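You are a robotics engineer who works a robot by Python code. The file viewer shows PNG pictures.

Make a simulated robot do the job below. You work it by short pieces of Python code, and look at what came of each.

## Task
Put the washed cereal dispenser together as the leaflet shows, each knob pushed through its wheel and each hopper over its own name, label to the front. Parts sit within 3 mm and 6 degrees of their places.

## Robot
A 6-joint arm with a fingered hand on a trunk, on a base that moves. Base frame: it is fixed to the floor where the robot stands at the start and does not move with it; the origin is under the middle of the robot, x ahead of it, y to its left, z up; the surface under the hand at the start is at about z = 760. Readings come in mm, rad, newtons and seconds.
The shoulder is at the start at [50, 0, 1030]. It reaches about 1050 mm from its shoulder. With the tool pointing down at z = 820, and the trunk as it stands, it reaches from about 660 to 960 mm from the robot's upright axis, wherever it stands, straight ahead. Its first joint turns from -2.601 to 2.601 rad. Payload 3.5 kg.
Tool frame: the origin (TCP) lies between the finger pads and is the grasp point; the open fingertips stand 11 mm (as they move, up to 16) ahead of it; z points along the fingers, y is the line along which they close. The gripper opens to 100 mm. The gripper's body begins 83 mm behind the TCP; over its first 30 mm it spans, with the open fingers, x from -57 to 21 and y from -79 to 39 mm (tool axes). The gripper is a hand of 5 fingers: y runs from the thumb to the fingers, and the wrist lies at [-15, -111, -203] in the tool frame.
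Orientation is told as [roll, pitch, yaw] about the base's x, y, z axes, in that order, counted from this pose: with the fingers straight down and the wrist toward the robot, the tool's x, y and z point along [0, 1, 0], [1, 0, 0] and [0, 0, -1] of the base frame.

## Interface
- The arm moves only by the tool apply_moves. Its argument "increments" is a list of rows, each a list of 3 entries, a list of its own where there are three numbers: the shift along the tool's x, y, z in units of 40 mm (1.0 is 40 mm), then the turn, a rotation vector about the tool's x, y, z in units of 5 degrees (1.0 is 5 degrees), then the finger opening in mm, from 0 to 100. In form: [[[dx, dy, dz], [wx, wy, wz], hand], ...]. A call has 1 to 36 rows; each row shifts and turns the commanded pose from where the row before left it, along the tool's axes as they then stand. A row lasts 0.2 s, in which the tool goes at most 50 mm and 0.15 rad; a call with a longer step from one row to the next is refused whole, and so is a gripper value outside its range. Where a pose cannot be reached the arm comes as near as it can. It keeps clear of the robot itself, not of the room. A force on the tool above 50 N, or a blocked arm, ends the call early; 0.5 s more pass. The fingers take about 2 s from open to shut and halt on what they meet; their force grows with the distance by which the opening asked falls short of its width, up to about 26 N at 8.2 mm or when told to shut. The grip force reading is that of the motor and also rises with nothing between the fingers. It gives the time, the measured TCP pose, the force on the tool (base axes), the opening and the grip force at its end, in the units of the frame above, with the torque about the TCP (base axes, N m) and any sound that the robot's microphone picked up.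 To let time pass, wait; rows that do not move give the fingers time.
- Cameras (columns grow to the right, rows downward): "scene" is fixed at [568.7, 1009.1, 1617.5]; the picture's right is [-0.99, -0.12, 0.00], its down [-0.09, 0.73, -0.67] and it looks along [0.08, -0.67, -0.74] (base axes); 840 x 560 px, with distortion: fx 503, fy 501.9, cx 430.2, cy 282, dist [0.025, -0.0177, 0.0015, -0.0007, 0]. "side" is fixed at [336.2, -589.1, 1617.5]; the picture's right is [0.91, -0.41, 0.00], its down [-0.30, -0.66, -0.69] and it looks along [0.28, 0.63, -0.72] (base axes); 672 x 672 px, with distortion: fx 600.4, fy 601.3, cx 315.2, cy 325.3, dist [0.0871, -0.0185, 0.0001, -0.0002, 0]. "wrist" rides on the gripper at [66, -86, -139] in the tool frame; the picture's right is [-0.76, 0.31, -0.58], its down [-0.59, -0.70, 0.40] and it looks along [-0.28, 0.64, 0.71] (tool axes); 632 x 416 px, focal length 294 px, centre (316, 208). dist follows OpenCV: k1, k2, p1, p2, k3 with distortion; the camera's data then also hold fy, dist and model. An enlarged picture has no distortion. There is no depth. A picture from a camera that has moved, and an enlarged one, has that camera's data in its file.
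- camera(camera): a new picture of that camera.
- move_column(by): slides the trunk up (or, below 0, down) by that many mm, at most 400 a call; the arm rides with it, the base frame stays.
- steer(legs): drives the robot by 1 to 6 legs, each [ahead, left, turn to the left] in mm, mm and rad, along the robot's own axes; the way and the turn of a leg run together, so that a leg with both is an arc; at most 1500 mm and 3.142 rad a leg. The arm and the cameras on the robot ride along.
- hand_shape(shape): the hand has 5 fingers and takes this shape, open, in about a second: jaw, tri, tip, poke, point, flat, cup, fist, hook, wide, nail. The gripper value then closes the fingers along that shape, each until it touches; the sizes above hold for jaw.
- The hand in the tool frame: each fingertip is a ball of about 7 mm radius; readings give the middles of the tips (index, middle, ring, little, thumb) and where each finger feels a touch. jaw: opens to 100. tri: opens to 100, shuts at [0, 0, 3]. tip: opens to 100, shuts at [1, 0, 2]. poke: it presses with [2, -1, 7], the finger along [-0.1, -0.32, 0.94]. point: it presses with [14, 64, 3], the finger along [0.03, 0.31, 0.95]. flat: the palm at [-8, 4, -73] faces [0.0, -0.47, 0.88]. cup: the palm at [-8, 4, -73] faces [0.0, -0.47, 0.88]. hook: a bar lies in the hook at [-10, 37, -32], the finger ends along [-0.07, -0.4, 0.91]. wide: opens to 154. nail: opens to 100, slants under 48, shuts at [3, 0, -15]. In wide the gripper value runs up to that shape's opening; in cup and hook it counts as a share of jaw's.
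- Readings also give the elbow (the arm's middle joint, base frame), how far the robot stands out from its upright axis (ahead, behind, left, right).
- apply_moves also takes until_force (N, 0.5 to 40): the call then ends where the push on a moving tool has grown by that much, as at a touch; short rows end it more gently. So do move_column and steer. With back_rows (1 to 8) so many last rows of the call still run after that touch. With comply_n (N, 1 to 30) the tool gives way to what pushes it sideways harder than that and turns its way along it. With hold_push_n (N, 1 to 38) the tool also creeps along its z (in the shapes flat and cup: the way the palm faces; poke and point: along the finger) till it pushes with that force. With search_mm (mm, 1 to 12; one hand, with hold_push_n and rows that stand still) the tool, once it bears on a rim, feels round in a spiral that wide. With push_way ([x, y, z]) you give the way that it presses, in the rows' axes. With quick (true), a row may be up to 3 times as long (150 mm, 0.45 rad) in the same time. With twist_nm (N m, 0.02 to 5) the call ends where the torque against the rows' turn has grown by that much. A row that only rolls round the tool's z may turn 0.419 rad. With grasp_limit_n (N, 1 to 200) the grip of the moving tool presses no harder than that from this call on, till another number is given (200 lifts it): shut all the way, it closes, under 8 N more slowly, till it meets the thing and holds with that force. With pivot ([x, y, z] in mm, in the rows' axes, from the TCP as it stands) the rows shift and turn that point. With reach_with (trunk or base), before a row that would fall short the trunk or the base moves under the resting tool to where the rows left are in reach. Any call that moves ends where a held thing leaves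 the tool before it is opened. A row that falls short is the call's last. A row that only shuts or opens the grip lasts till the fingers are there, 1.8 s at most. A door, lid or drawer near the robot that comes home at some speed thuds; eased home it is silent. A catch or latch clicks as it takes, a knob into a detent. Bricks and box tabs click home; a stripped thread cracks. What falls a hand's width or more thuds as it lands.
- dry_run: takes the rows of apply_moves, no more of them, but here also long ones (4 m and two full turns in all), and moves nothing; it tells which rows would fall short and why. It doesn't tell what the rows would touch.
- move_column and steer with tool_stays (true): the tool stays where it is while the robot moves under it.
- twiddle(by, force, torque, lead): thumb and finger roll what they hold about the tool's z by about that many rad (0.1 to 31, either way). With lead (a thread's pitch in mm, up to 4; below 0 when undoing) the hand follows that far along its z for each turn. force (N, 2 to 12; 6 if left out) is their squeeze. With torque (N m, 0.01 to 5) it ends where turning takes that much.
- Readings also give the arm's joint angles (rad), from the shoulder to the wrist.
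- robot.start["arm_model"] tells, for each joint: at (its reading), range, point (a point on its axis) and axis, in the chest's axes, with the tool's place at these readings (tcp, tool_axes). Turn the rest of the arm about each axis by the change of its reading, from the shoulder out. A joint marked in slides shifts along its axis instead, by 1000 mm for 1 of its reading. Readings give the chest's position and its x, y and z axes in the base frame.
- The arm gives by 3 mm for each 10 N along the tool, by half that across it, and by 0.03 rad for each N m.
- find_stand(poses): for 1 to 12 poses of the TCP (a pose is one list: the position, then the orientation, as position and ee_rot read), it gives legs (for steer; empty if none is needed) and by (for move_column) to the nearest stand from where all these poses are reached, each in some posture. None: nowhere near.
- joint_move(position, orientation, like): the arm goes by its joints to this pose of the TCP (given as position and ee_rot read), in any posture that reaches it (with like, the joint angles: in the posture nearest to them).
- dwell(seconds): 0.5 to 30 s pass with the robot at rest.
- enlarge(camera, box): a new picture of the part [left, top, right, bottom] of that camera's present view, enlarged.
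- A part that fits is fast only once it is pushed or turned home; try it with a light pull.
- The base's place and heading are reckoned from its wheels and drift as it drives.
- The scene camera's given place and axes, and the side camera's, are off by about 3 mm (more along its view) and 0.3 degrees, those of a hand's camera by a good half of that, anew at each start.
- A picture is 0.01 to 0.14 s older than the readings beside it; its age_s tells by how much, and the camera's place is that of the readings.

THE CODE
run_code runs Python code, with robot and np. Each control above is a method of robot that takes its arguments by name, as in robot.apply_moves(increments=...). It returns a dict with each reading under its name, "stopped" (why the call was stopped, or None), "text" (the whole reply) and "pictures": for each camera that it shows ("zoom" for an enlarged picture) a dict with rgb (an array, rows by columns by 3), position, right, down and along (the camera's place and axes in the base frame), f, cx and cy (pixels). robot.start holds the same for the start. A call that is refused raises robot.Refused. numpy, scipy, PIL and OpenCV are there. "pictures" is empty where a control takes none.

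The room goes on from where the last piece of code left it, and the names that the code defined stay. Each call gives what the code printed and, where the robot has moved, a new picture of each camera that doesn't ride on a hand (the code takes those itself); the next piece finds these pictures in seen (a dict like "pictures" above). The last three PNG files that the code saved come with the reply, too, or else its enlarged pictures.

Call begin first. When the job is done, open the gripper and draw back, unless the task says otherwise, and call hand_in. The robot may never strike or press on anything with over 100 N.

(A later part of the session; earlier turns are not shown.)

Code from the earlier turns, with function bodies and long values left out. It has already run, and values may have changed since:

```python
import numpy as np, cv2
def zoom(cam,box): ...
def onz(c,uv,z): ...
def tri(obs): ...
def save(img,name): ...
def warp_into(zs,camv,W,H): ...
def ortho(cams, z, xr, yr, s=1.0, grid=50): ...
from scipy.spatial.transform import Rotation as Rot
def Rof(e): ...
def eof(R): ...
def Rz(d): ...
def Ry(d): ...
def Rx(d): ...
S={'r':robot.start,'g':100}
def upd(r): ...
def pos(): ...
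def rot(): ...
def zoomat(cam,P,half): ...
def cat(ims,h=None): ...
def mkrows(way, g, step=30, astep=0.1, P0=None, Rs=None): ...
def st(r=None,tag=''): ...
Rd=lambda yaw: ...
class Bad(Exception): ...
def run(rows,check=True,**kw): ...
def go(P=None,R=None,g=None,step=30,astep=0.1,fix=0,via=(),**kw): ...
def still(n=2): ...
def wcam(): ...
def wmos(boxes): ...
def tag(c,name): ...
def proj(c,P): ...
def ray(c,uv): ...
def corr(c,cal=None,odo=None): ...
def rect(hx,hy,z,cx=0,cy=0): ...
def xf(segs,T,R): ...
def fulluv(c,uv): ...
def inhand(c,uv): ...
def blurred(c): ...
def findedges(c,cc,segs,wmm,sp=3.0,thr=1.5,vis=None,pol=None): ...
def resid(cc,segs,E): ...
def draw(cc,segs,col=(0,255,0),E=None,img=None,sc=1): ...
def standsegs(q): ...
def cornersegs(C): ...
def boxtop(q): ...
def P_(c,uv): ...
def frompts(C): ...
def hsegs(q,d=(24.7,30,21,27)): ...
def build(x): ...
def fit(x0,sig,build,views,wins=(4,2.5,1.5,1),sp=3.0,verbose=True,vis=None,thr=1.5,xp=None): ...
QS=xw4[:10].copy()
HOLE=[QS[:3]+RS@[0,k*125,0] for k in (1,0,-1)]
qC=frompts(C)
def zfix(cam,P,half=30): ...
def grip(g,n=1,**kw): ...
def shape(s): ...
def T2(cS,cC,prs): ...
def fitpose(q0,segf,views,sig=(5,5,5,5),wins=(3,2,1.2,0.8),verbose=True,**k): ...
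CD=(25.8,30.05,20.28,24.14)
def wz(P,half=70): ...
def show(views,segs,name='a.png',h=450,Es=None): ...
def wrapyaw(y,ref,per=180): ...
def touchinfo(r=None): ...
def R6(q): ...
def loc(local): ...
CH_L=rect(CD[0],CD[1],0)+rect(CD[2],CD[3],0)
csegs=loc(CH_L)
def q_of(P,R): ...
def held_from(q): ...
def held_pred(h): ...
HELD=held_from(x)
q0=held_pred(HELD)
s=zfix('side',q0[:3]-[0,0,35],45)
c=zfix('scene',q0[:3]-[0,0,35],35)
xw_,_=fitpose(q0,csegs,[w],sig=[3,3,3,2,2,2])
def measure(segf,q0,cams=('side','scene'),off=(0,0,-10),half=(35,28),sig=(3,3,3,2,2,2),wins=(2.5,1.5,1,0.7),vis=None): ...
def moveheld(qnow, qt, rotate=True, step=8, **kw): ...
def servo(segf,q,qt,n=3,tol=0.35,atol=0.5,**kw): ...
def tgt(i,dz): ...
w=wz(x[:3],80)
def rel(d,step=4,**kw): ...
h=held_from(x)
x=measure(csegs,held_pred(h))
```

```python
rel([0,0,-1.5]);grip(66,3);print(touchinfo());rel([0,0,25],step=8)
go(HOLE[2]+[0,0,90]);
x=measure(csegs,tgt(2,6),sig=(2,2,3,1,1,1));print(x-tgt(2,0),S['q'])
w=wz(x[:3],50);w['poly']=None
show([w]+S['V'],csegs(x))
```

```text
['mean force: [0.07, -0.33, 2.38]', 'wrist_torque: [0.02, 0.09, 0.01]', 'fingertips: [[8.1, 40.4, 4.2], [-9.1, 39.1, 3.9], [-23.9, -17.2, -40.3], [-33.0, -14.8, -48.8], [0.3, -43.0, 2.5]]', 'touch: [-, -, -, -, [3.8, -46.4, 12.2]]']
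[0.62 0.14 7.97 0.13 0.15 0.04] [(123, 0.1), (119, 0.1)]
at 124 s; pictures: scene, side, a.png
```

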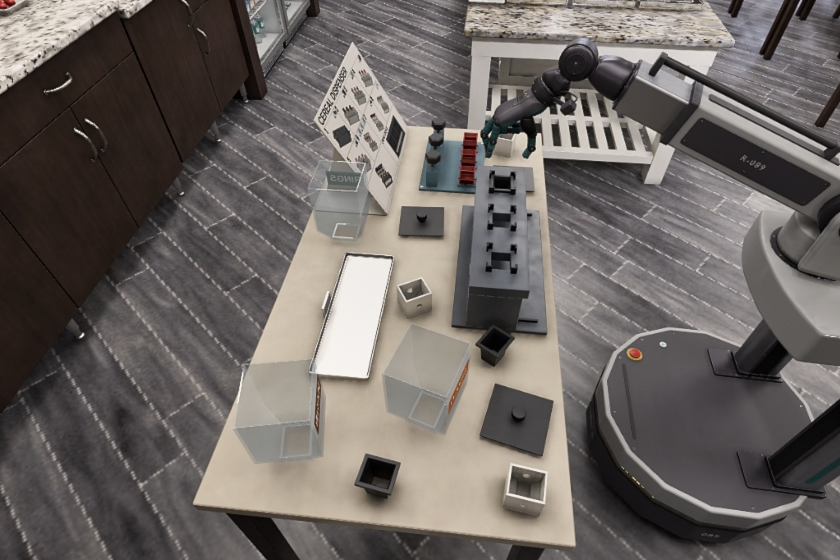

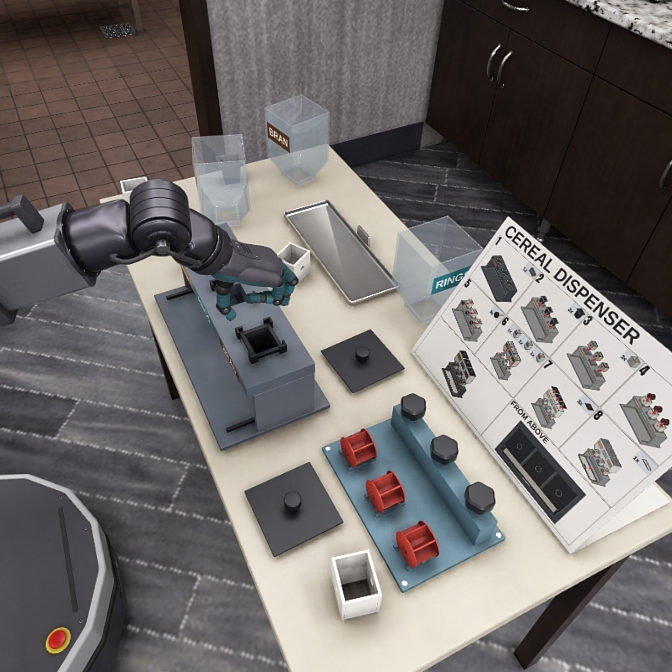

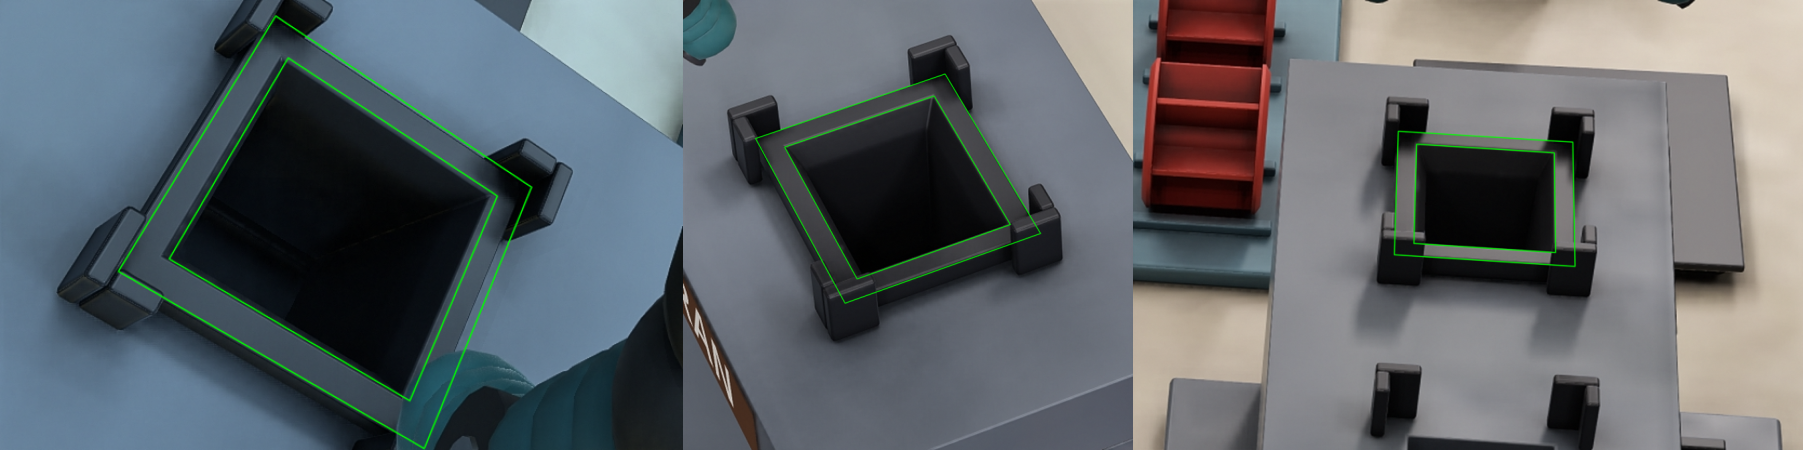

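```python
def bright(im,g=0.55): return (255*(im/255.)**g).astype(np.uint8)
c=zfix('scene',HOLE[2]+[0,30,3],14);s=zfix('side',HOLE[2]+[0,-30,3],18)
def pts(cc,P,img,col=(255,0,0)):
    im=img.copy()
    for u in proj(cc,P): cv2.circle(im,(int(u[0]*16),int(u[1]*16)),24,col,-1,cv2.LINE_AA,4)
    return im
P1=[x[:3]+R6(x)@[a,30,-d] for a in (-8,8) for d in (0,2,4,6,8)]
P2=[x[:3]+R6(x)@[a,-30,-d] for a in (-8,8) for d in (0,2,4,6,8)]
save(cat([pts(corr(c),P1,bright(c['rgb'])),pts(corr(s),P2,bright(s['rgb']))],560),'a.png')
```

```text
at 124 s; pictures: a.png
```

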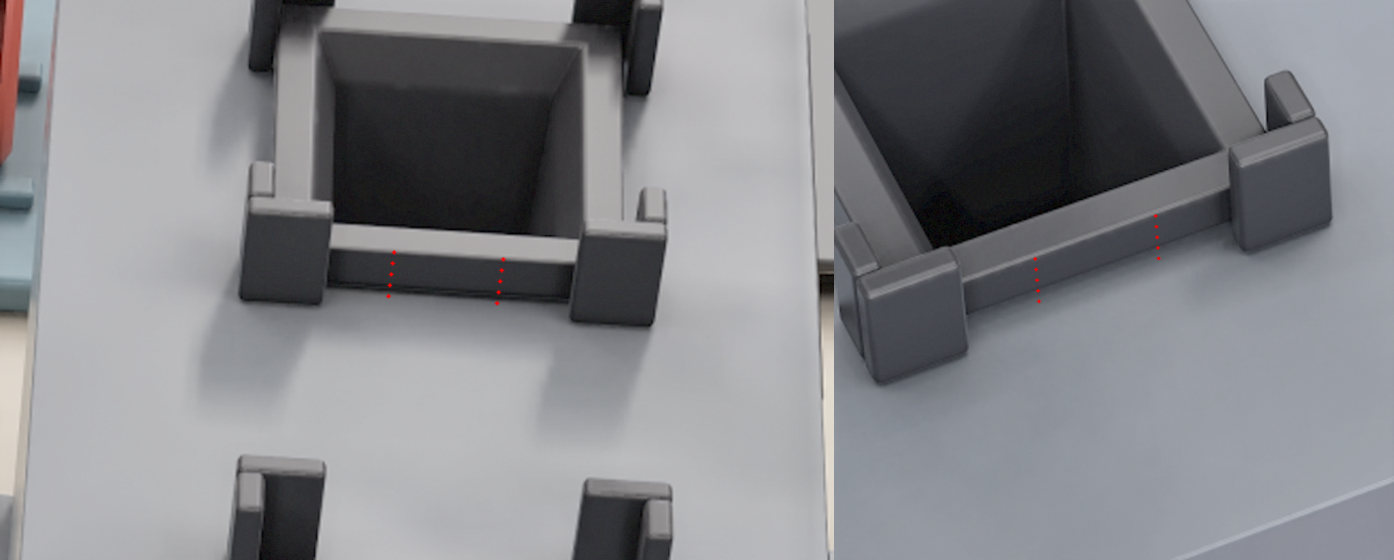

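```python
grip(32,2)
go(HOLE[2]+[0,0,32],Rd(QS[3]),step=15,fix=1);st()
rel([0,0,-20],step=1.5,until_force=7);st();print(touchinfo())
x=measure(csegs,tgt(2,7.5),sig=(2,2,3,1,1,1));print(x-tgt(2,0),S['q'])
V0=S['V']
rel([0,0,30],step=10)
x=measure(csegs,tgt(2,7.5),sig=(2,2,3,1,1,1));print(x-tgt(2,0),S['q'])
show(V0,csegs(x))
```

```text
p [526.2, 32.4, 928.1] e [ 0.2 -0.3  1.4] F [-0.9, -0.8, -0.6] op 31.8 gf 0.1 stop None
 p [527.6, 31.9, 920.1] e [ 0.1 -0.3  1.4] F [0.8, 0.2, 2.5] op 33.5 gf 0.0 stop stopped in row 10: the force on the tool changed by as much as was asked; the commanded pose now lies on the row's line, as far along as the tool got
['wrist_torque: [0.0, 0.01, 0.0]', 'fingertips: [[8.0, 23.0, 3.7], [-8.9, 22.4, 4.2], [-22.1, -15.8, -40.5], [-32.7, -15.9, -48.1], [-0.1, -25.2, 3.3]]', 'touch: [-, -, -, -, [4.1, -27.6, 12.2]]', "stopped in row 10: the force on the tool changed by as much as was asked; the commanded pose now lies on the row's line, as far along as the tool got"]
[ 0.6   0.22  8.15 -0.17 -0.04 -0.06] [(97, 0.14), (94, 0.14)]
[0.61 0.2  8.04 0.12 0.04 0.06] [(121, 0.12), (118, 0.11)]
at 131 s; pictures: scene, side, a.png
```

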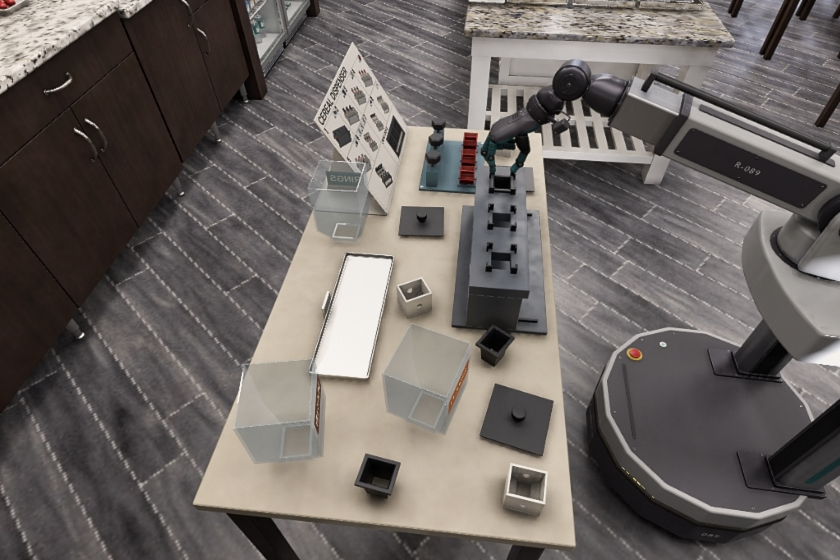

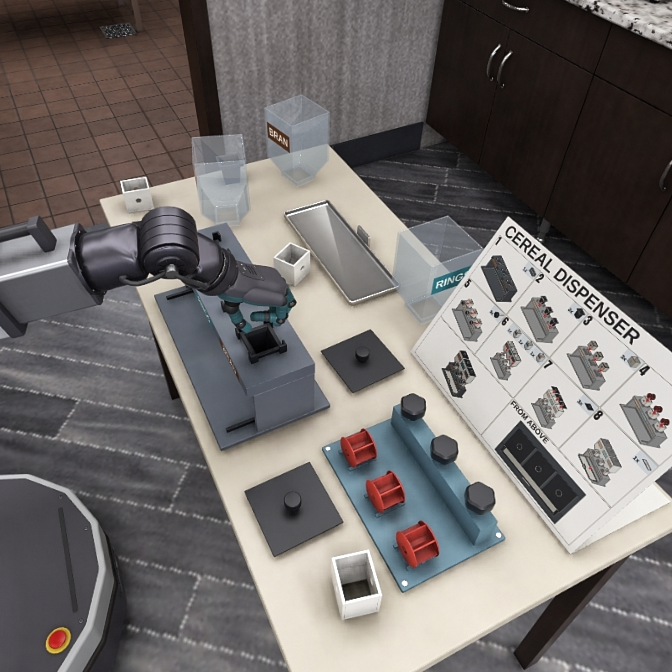

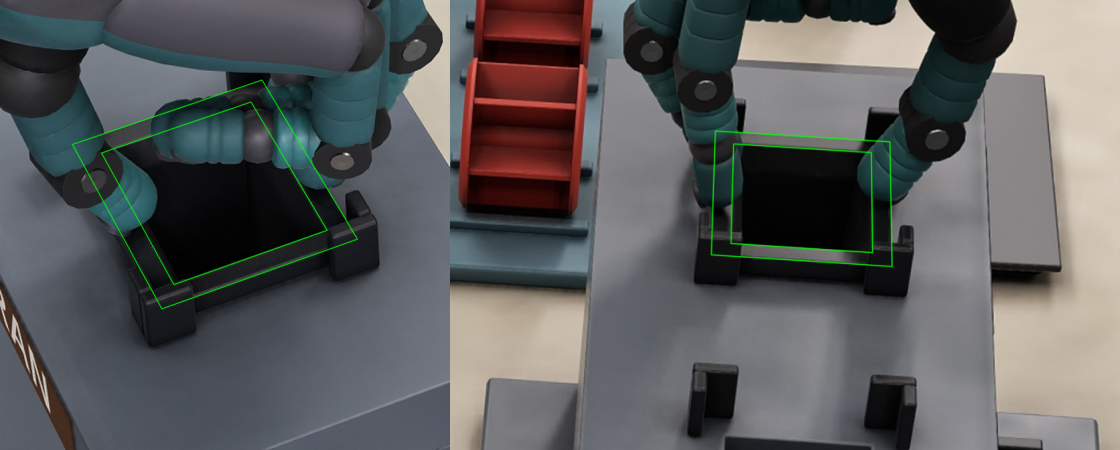

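```python
go(HOLE[2]+[0,0,90]);grip(68)
qC=np.r_[qC[:2],816.2,wrapyaw(qC[3],0)]
go([510,430,985],Rd(qC[3]))
go([qC[0]+3,qC[1]+5,935],fix=1);st()
w=wz(qC[:3],55);w['poly']=None
x,Es=fitpose(qC,csegs,[w],sig=[4,4,0.3,3]);print(x,pos())
V=[w,zfix('scene',pos()-[0,0,50],70),zfix('side',pos(),50)]
show(V,csegs(x))
```

```text
p [517.9, 424.7, 934.2] e [ -0.1   0.  -31.3] F [-0.1, 0.3, 1.3] op 70.3 gf 0.2 stop None
n,med [(132, 0.08)]
[517.01 420.23 816.15 -31.5 ] [517.9 424.7 934.2]
at 138 s; pictures: scene, side, a.png
```

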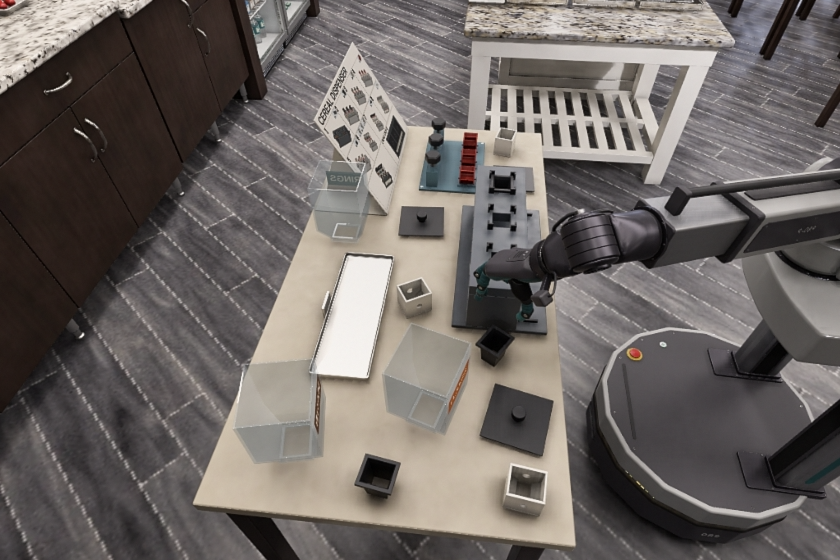

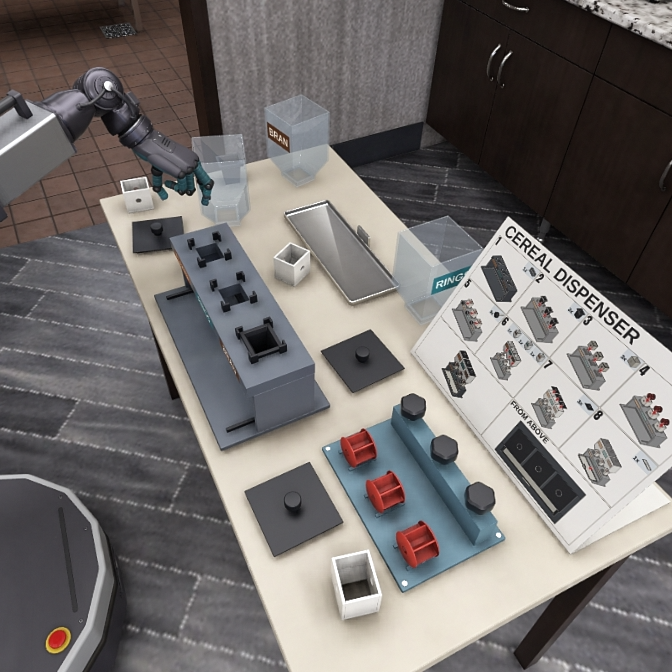

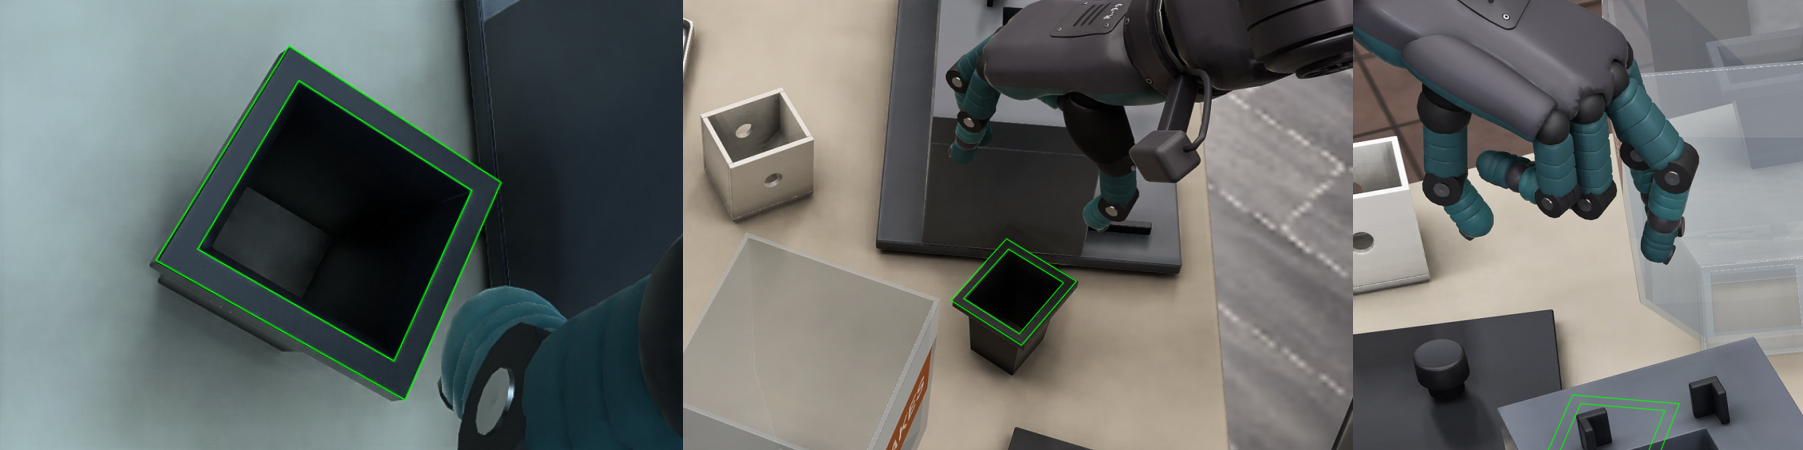

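```python
def wfit(segf,q0,half=75,sig=(4,4,4,3),off=(0,0,0),wins=(3,2,1.2,0.8),vis=None):
    w=wz(np.array(q0[:3])+off,half);w['poly']=None
    x,Es=fitpose(q0,segf,[w],sig=sig,verbose=False,wins=wins,vis=vis)
    r=resid(corr(w),segf(x),Es[0]);S['w']=w;S['wq']=(len(r),round(float(np.median(abs(r))),2))
    return x
qC=x.copy();R=Rd(qC[3])
go(np.r_[qC[:2],845]+R@[4,0,0],R,step=5,until_force=3);st();print(touchinfo())
if not S['r']['stopped']:
    x=wfit(csegs,qC);print(x,S['wq'])
    if S['wq'][0]>90 and S['wq'][1]<0.2:
        go(x[:3]+R@[4,0,-0.8],R,step=3,until_force=3);st();print(touchinfo())
x=wfit(csegs,x);print(held_from(x)[0],S['wq'])
show([S['w'],zfix('scene',pos()+[0,0,30],50),zfix('side',pos()+[0,0,60],40)],csegs(x))
```

```text
p [516.3, 423.8, 842.8] e [  0.2   0.2 -31.3] F [-0.3, 1.1, 0.0] op 70.3 gf 0.1 stop None
['wrist_torque: [0.0, 0.01, 0.01]', 'fingertips: [[9.1, 40.7, 3.3], [-8.5, 41.4, 3.8], [-22.1, -15.8, -40.5], [-32.7, -15.9, -48.1], [0.2, -42.0, 3.3]]']
[515.53 419.61 816.19 -31.48] (124, 0.08)
 p [518.3, 423.0, 816.0] e [  0.2   0.2 -31.8] F [-0.1, 0.3, 0.8] op 70.3 gf 0.0 stop None
['wrist_torque: [-0.01, -0.03, 0.01]', 'fingertips: [[9.1, 40.7, 3.3], [-8.5, 41.4, 3.8], [-22.1, -15.8, -40.5], [-32.7, -15.9, -48.1], [0.2, -42.0, 3.3]]']
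[-4.19 -0.16 -0.22] (88, 0.22)
at 145 s; pictures: scene, side, a.png
```

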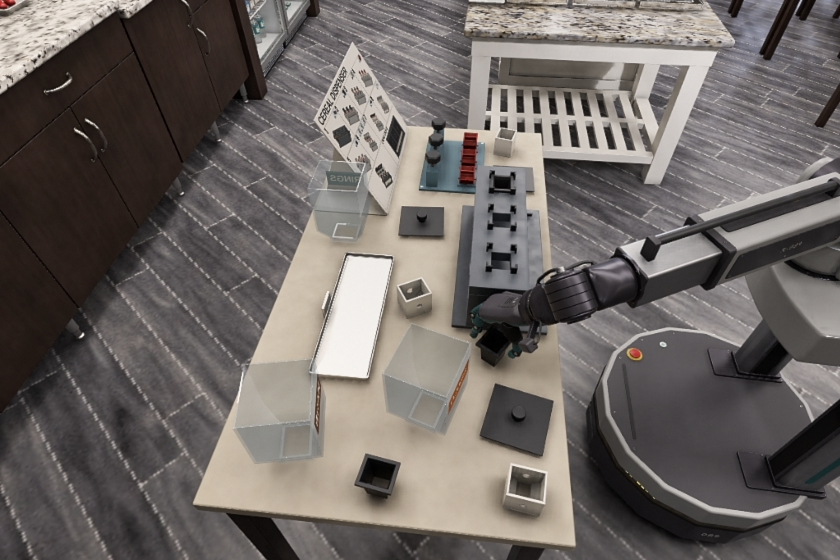

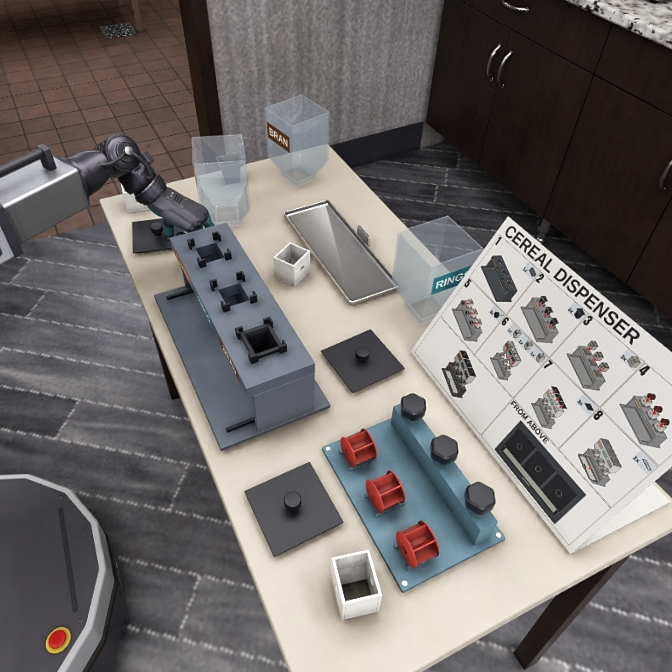

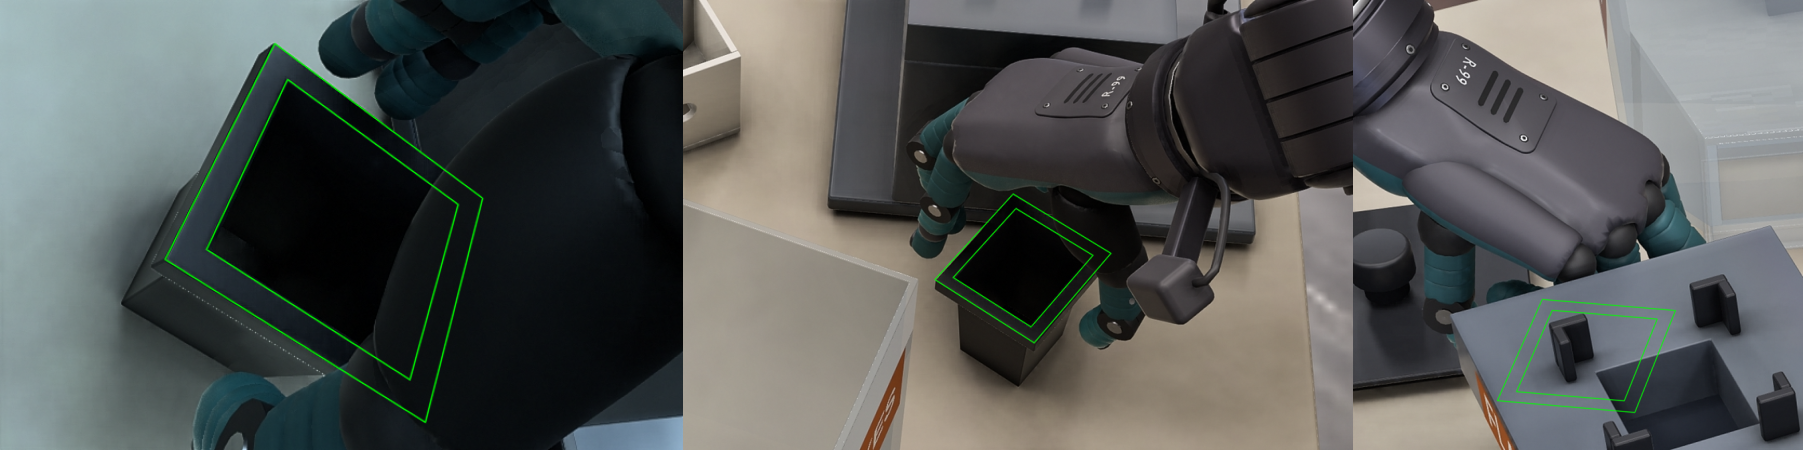

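```python
grip(58,2);r=grip(40,1,grasp_limit_n=8);still(3);st();print(touchinfo()[-1])
x=wfit(csegs,x);HELD=held_from(x);print(HELD[0],S['wq'])
rel([0,4,15],step=5);st();rel([0,6,160],step=25);st()
def over_hole(i,dz,segf,**kw):
    q=held_pred(HELD);moveheld(q,tgt(i,dz),step=30);still(1)
    x=measure(segf,held_pred(HELD),wins=(4,2.5,1.5,1,0.7),**kw);print('over',x-tgt(i,0),S['q']);return x
x=over_hole(1,90,csegs)
x=servo(csegs,x,tgt(1,65),n=1)
show(S['V'],csegs(x))
```

```text
p [518.3, 423.1, 816.3] e [  0.2   0.2 -31.8] F [-0.5, -0.4, 0.3] op 46.6 gf 7.5 stop None
touch: [[9.0, 24.0, 4.1], [-7.8, 24.4, 3.9], -, -, [-0.1, -28.0, 2.6]]
[-4.77 -0.01  1.29] (84, 0.17)
 p [518.4, 427.8, 831.3] e [  0.1   0.2 -31.8] F [0.6, -0.7, -0.4] op 46.6 gf 8.1 stop None
 p [518.6, 433.7, 990.6] e [  0.2   0.2 -31.8] F [0.7, 0.1, -0.9] op 46.6 gf 7.6 stop None
over [-0.7   0.43 96.45 -0.52  0.67 -0.26] [(124, 0.14), (132, 0.07)]
 err [-0.09  1.05 -1.16  0.17  0.29  0.04] [(120, 0.16), (132, 0.08)] F [0.0, 0.4, 0.3]
at 156 s; pictures: scene, side, a.png
```

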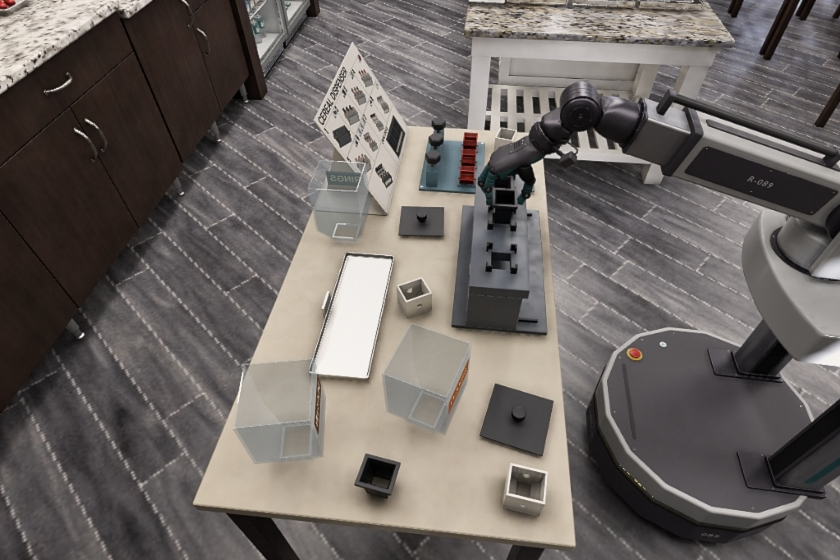

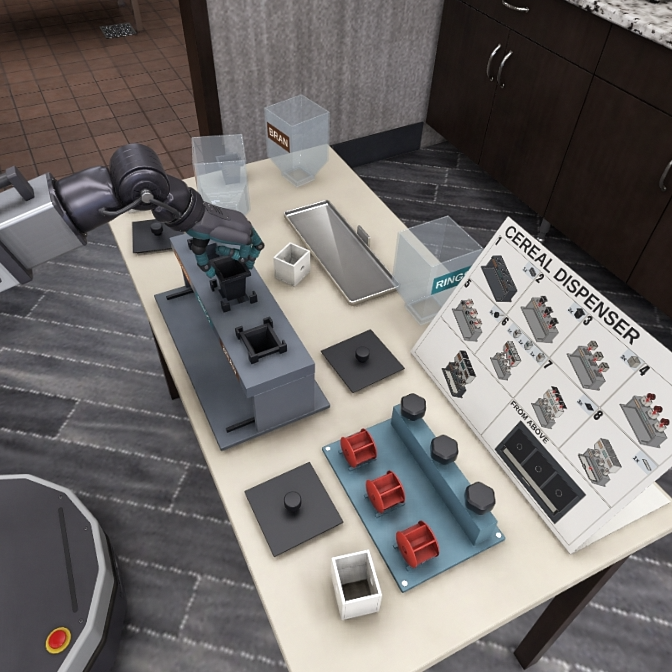

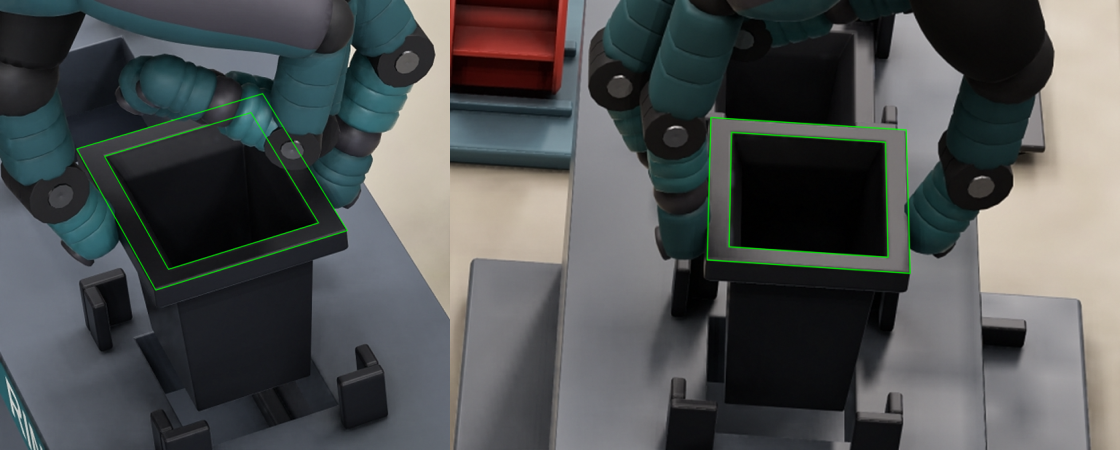

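```python
def seat_chute(i,x):
    x=servo(csegs,x,tgt(i,27),n=5,tol=0.45,atol=0.7)
    h=held_from(x)
    rel([0,0,-17],step=2,until_force=3);st()
    x=measure(csegs,held_pred(h));e=x-tgt(i,0);print(e,S['q'])
    if e[2]<17.5:
        grip(66,3);print(touchinfo()[-1]);rel([0,0,25],step=8);go(pos()+[0,0,55])
        x=measure(csegs,tgt(i,8),sig=(2,2,3,1,1,1));print('final',x-tgt(i,0),S['q'])
    show(S['V'],csegs(x),h=350)
    return x
x=seat_chute(1,x)
```

```text
err [ 0.51 -0.47 -1.08 -0.04  0.18 -0.03] [(117, 0.16), (128, 0.08)] F [0.4, 1.2, 1.0]
 err [-0.15  0.8   0.14  0.14 -1.51  0.02] [(119, 0.13), (129, 0.05)] F [1.1, 0.7, -0.2]
 err [-0.2  -0.35  0.58  0.22 -0.36  0.1 ] [(118, 0.13), (132, 0.1)] F [-0.3, 0.3, -0.3]
 p [524.2, 160.2, 913.1] e [0.3 0.5 1.4] F [-0.5, 0.8, 0.1] op 47.2 gf 8.1 stop stopped in row 9: the force on the tool changed by as much as was asked; the commanded pose now lies on the row's line, as far along as the tool got
[ 0.2   0.03 13.51 -0.09 -0.93  0.1 ] [(115, 0.19), (129, 0.08)]
fingertips: [[9.1, 40.9, 3.5], [-9.0, 40.0, 2.4], [-22.8, -17.2, -41.9], [-33.1, -16.1, -50.4], [-0.4, -40.9, 2.5]]
final [0.4  0.42 7.96 0.06 0.16 0.  ] [(123, 0.13), (122, 0.1)]
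at 166 s; pictures: scene, side, a.png
```

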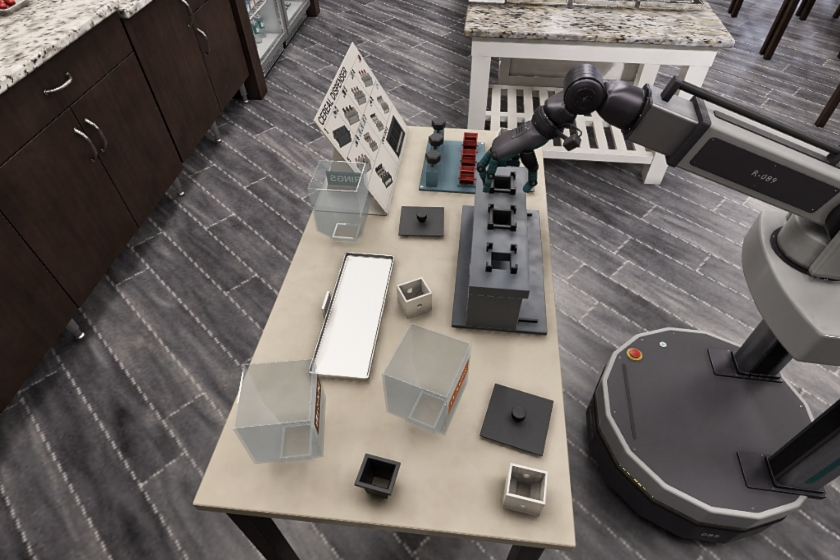

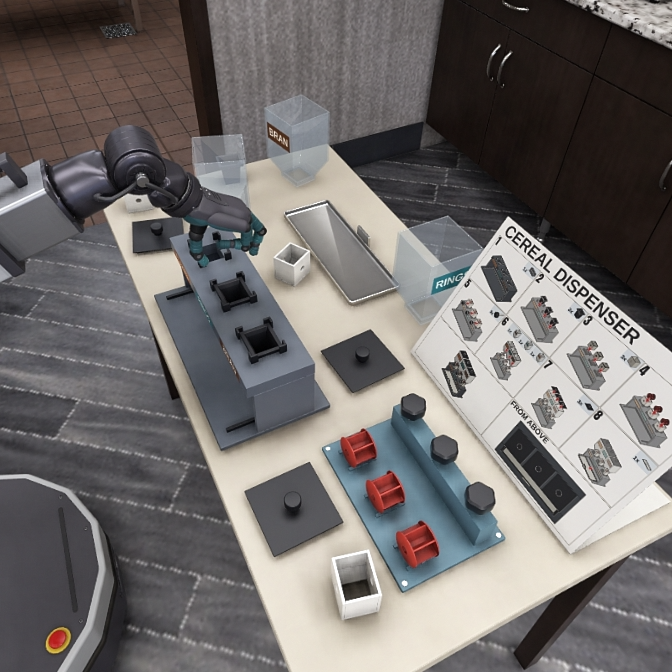

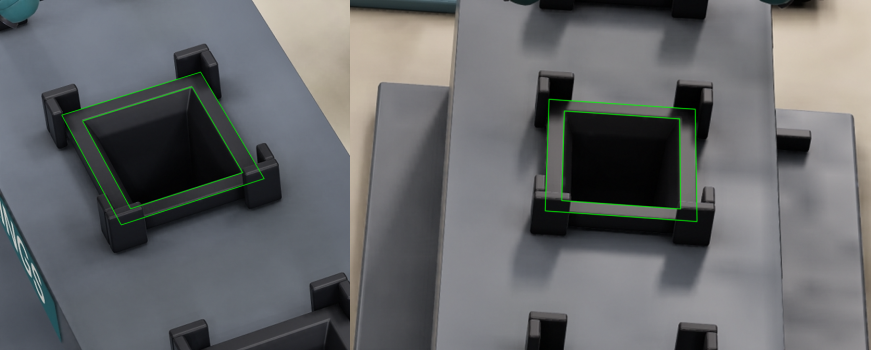

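```python
def base(): return np.array(S['r']['robot x, y, heading'],float)
def drive(x,y,h=0.0,**kw):
    b=base();d=Rz(-np.degrees(b[2]))[:2,:2]@(np.array([x,y])-b[:2])
    r=upd(robot.steer(legs=[[float(d[0]),float(d[1]),float(h-b[2])]],**kw));print('base',base(),r['stopped']);return r
go([540,200,1020],g=76)
drive(-70,320)
qA=np.r_[690.3,703.2,816.2,82.5]
go([680,700,1010],Rd(-7.5));go([688,703,900],step=20,fix=1);st()
x=wfit(csegs,qA,half=60,wins=(8,4,2,1.2,0.8),sig=(8,8,2,3));print(x,S['wq'])
show([S['w'],zfix('scene',pos(),70)],csegs(x))
```

```text
base [-75.6 318.6  -0. ] None
 p [688.1, 705.6, 900.9] e [-0.1  0.1 -7.5] F [0.2, -0.8, 0.1] op 75.7 gf 0.0 stop None
[691.04 700.29 815.78  82.37] (128, 0.04)
at 173 s; pictures: scene, side, a.png
```

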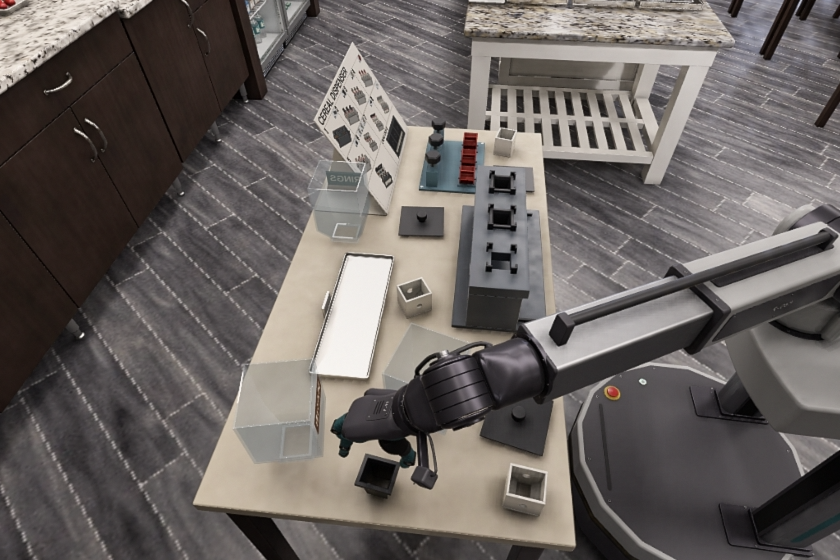

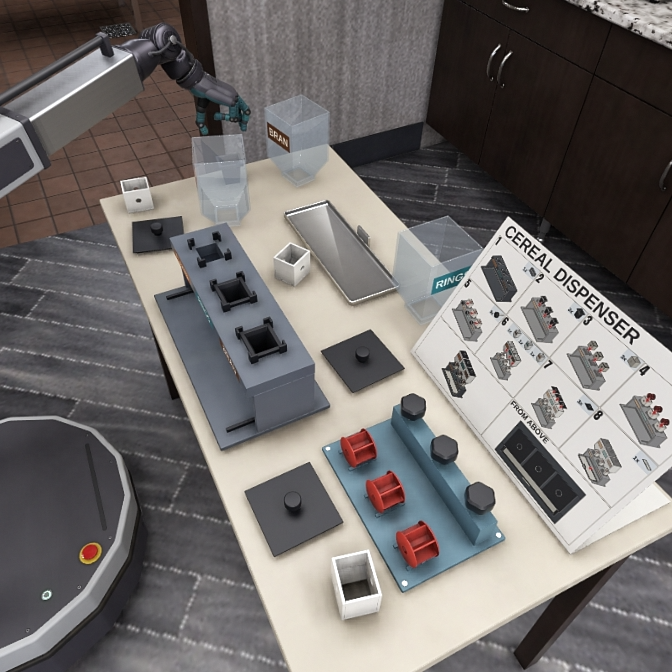

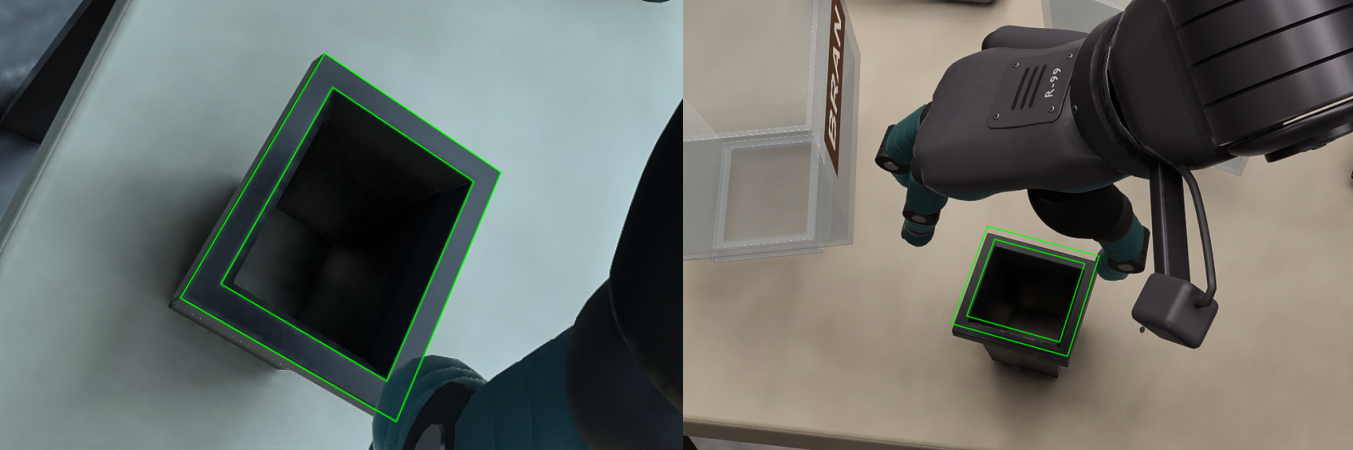

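```python
def column(by,**k):
    r=upd(robot.move_column(by=by,**k));print('trunk',r['trunk travel left (down, up)'],r['stopped']);return r
column(100,tool_stays=True);st()
def approach(segf,q,R,offs,half=75,tolq=0.25,minn=60,sig=(4,4,4,3),step=5):
    # offs: list of TCP offsets (world) from the part's origin; refit before each
    for o in offs:
        x=wfit(segf,q,half=half,sig=sig)
        if S['wq'][0]<minn or S['wq'][1]>tolq: 
            show([S['w']],segf(x));raise Bad('fit poor %s %s'%(x,S['wq']))
        q=x
        r=go(q[:3]+np.array(o),R,step=step,until_force=4)
        if r['stopped']: raise Bad('touch')
    x=wfit(segf,q,half=half,sig=sig);print('in tool',held_from(x)[0],S['wq']);return x
x=approach(csegs,x,Rd(x[3]-90),[(0,0,30),(0,0,0.3)])
show([S['w'],zfix('scene',pos(),50)],csegs(x))
```

```text
trunk [-625.0, 85.0] None
 p [688.0, 705.9, 900.4] e [-0.1  0.1 -7.5] F [0.1, 0.5, -0.6] op 75.7 gf 0.1 stop None
in tool [4.1  0.34 2.25] (109, 0.06)
at 180 s; pictures: scene, side, a.png
```

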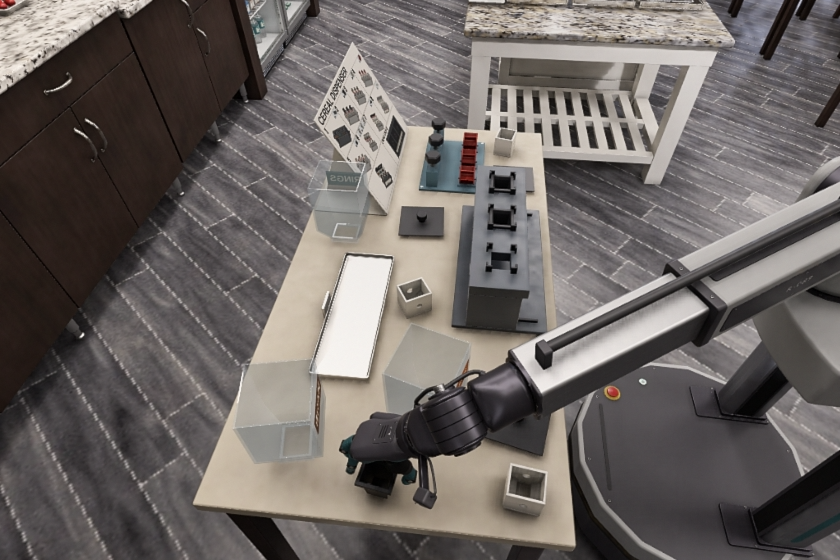

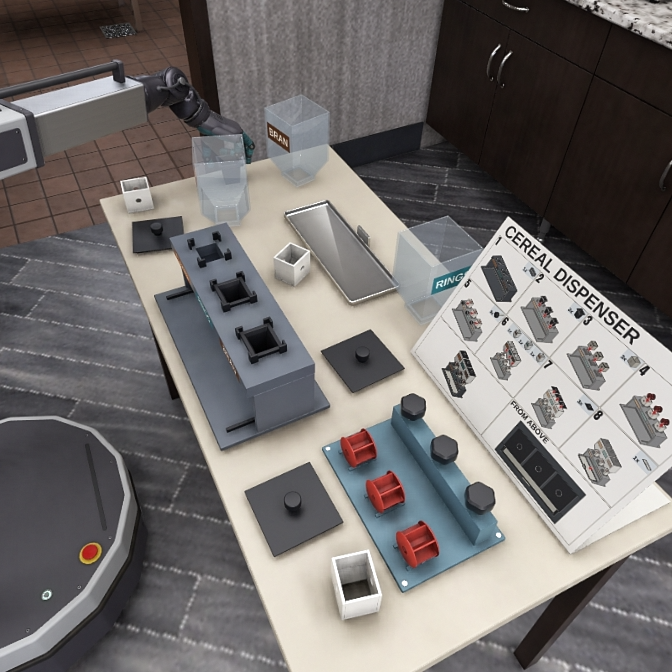

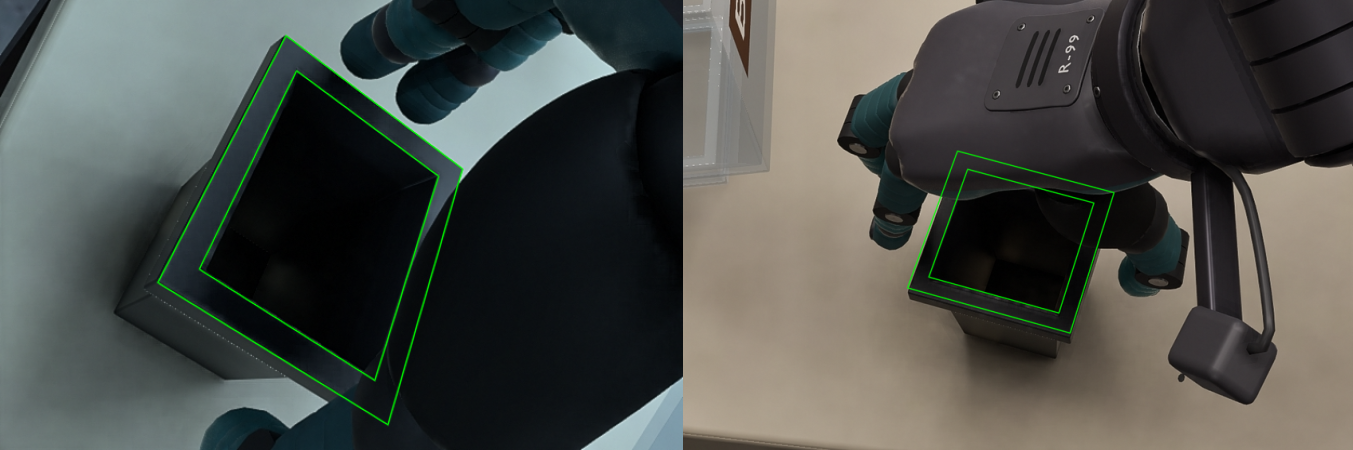

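```python
def center(segf,q,R,off,n=4,tol=0.7,half=75,sig=(3,3,3,2),**k):
    for i in range(n):
        q=wfit(segf,q,half=half,sig=sig,**k)
        e=q[:3]+np.array(off)-pos();print(' c',e,S['wq'],pos())
        if np.abs(e).max()<tol or i==n-1: break
        r=go(q[:3]+np.array(off),R,step=3,until_force=4)
        if r['stopped']: raise Bad('touch')
        still(1)
    return q
x=center(csegs,x,Rd(x[3]-90),(0,0,0.3))
grip(65,2);r=grip(48,1,grasp_limit_n=8);still(3);st();print(touchinfo()[-1])
x=wfit(csegs,x);HELD=held_from(x);print(HELD[0],S['wq'])
```

```text
c [ 1.08  3.94 -2.21] (111, 0.07) [689.9 697.7 817.2]
 c [ 0.6  -1.42  0.69] (91, 0.06) [689.7 701.7 813.5]
 c [ 0.05 -1.97  1.  ] (93, 0.1) [691.  700.8 814.6]
 c [ 0.16 -0.59  0.26] (99, 0.11) [690.3 699.5 815.3]
 p [690.3, 699.5, 815.5] e [ 0.1  0.3 -7.3] F [-0.5, 0.0, 0.6] op 54.4 gf 8.0 stop None
touch: [[8.9, 29.3, 1.5], [-8.8, 29.2, 3.8], -, -, [0.3, -30.8, 2.7]]
[-0.76 -0.43  0.76] (101, 0.07)
at 187 s; pictures: scene, side, 440_zoom.png, 445_zoom.png, 450_zoom.png
```

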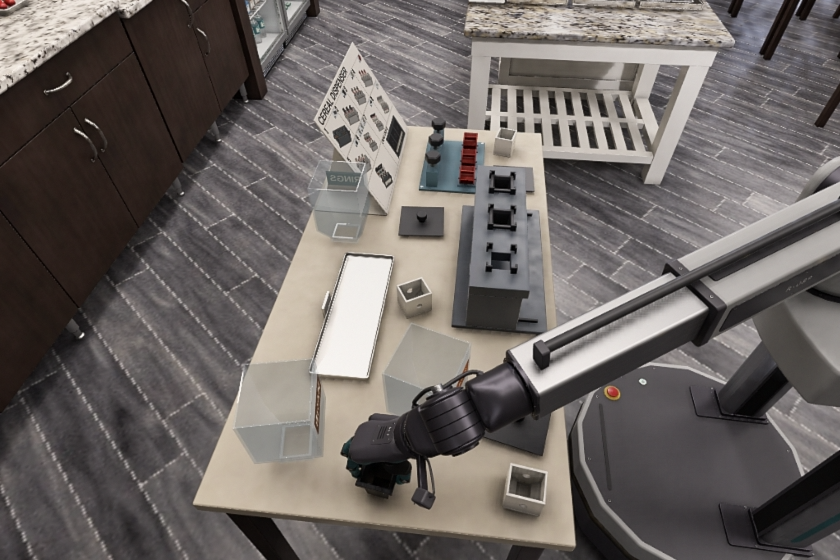

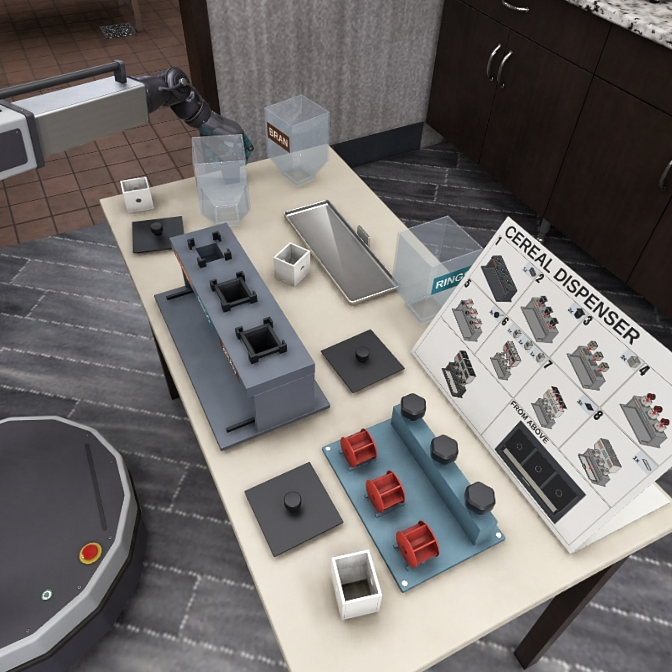

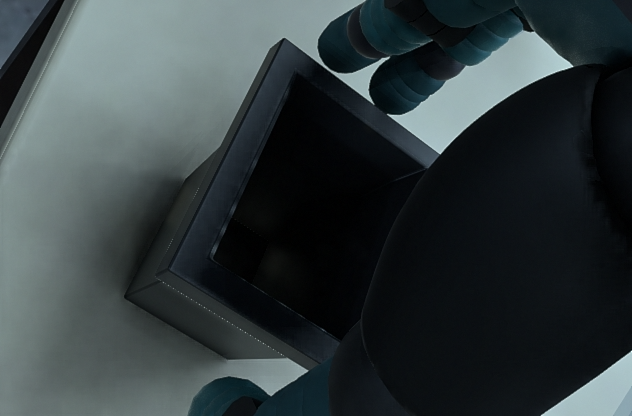

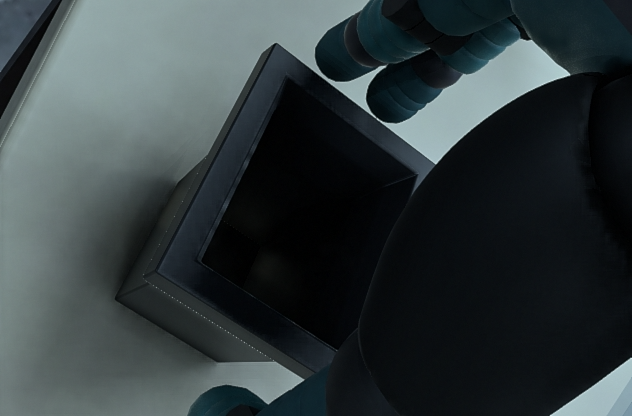

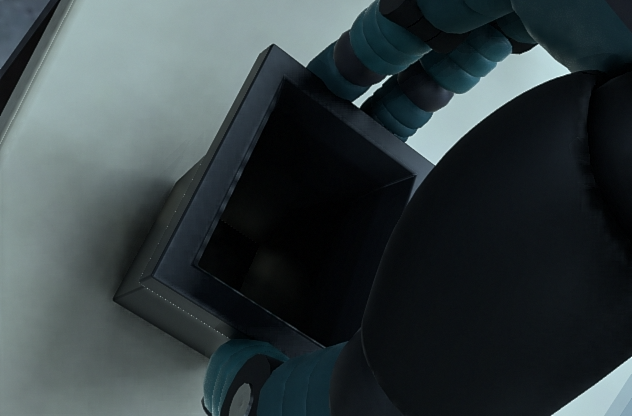

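```python
rel([0,0,15],step=5);rel([0,0,195],step=25);st()
HELD=(HELD[0],HELD[1]@Rz(180))
go([600,420,1025],Rd(45))
x=over_hole(0,95,csegs)
w=wz(x[:3]-[0,0,40],100);w['poly']=None
show([w]+S['V'],csegs(x))
```

```text
p [690.2, 699.6, 1025.3] e [ 0.1  0.3 -7.3] F [0.5, 0.2, 0.2] op 54.4 gf 7.9 stop None
Traceback (most recent call last):
  File "code33", line 6, in over_hole
    q=held_pred(HELD);moveheld(q,tgt(i,dz),step=30);still(1)
                      ~~~~~~~~^^^^^^^^^^^^^^^^^^^^^
  File "code26", line 13, in moveheld
    return go(P,dR@rot(),step=step,**kw)
  File "code10", line 17, in go
    r=run(mkrows(list(via)+[(P,R)],S['g'],step,astep),**kw)
  File "code10", line 6, in run
    if 'every row is in reach' not in d['text']: raise Bad(d['text'])
                                                 ^^^^^^^^^^^^^^^^^^^^
Bad: would fall short: row 5, 6, 7, 8, 9 (row 5: the arm would meet the robot's body; short by 17.0 mm and 0.087 rad; the last pose is in reach with the trunk moved by 50.0 mm; with reach_with the robot looks for a place from which the rows are in reach)
fingertips at the last pose, as now bent (base frame): [[508.0, 317.0, 993.0], [526.0, 317.0, 992.0], [542.0, 264.0, 1051.0], [550.0, 268.0, 1059.0], [520.0, 247.0, 994.0]]
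at 193 s; pictures: scene, side
```

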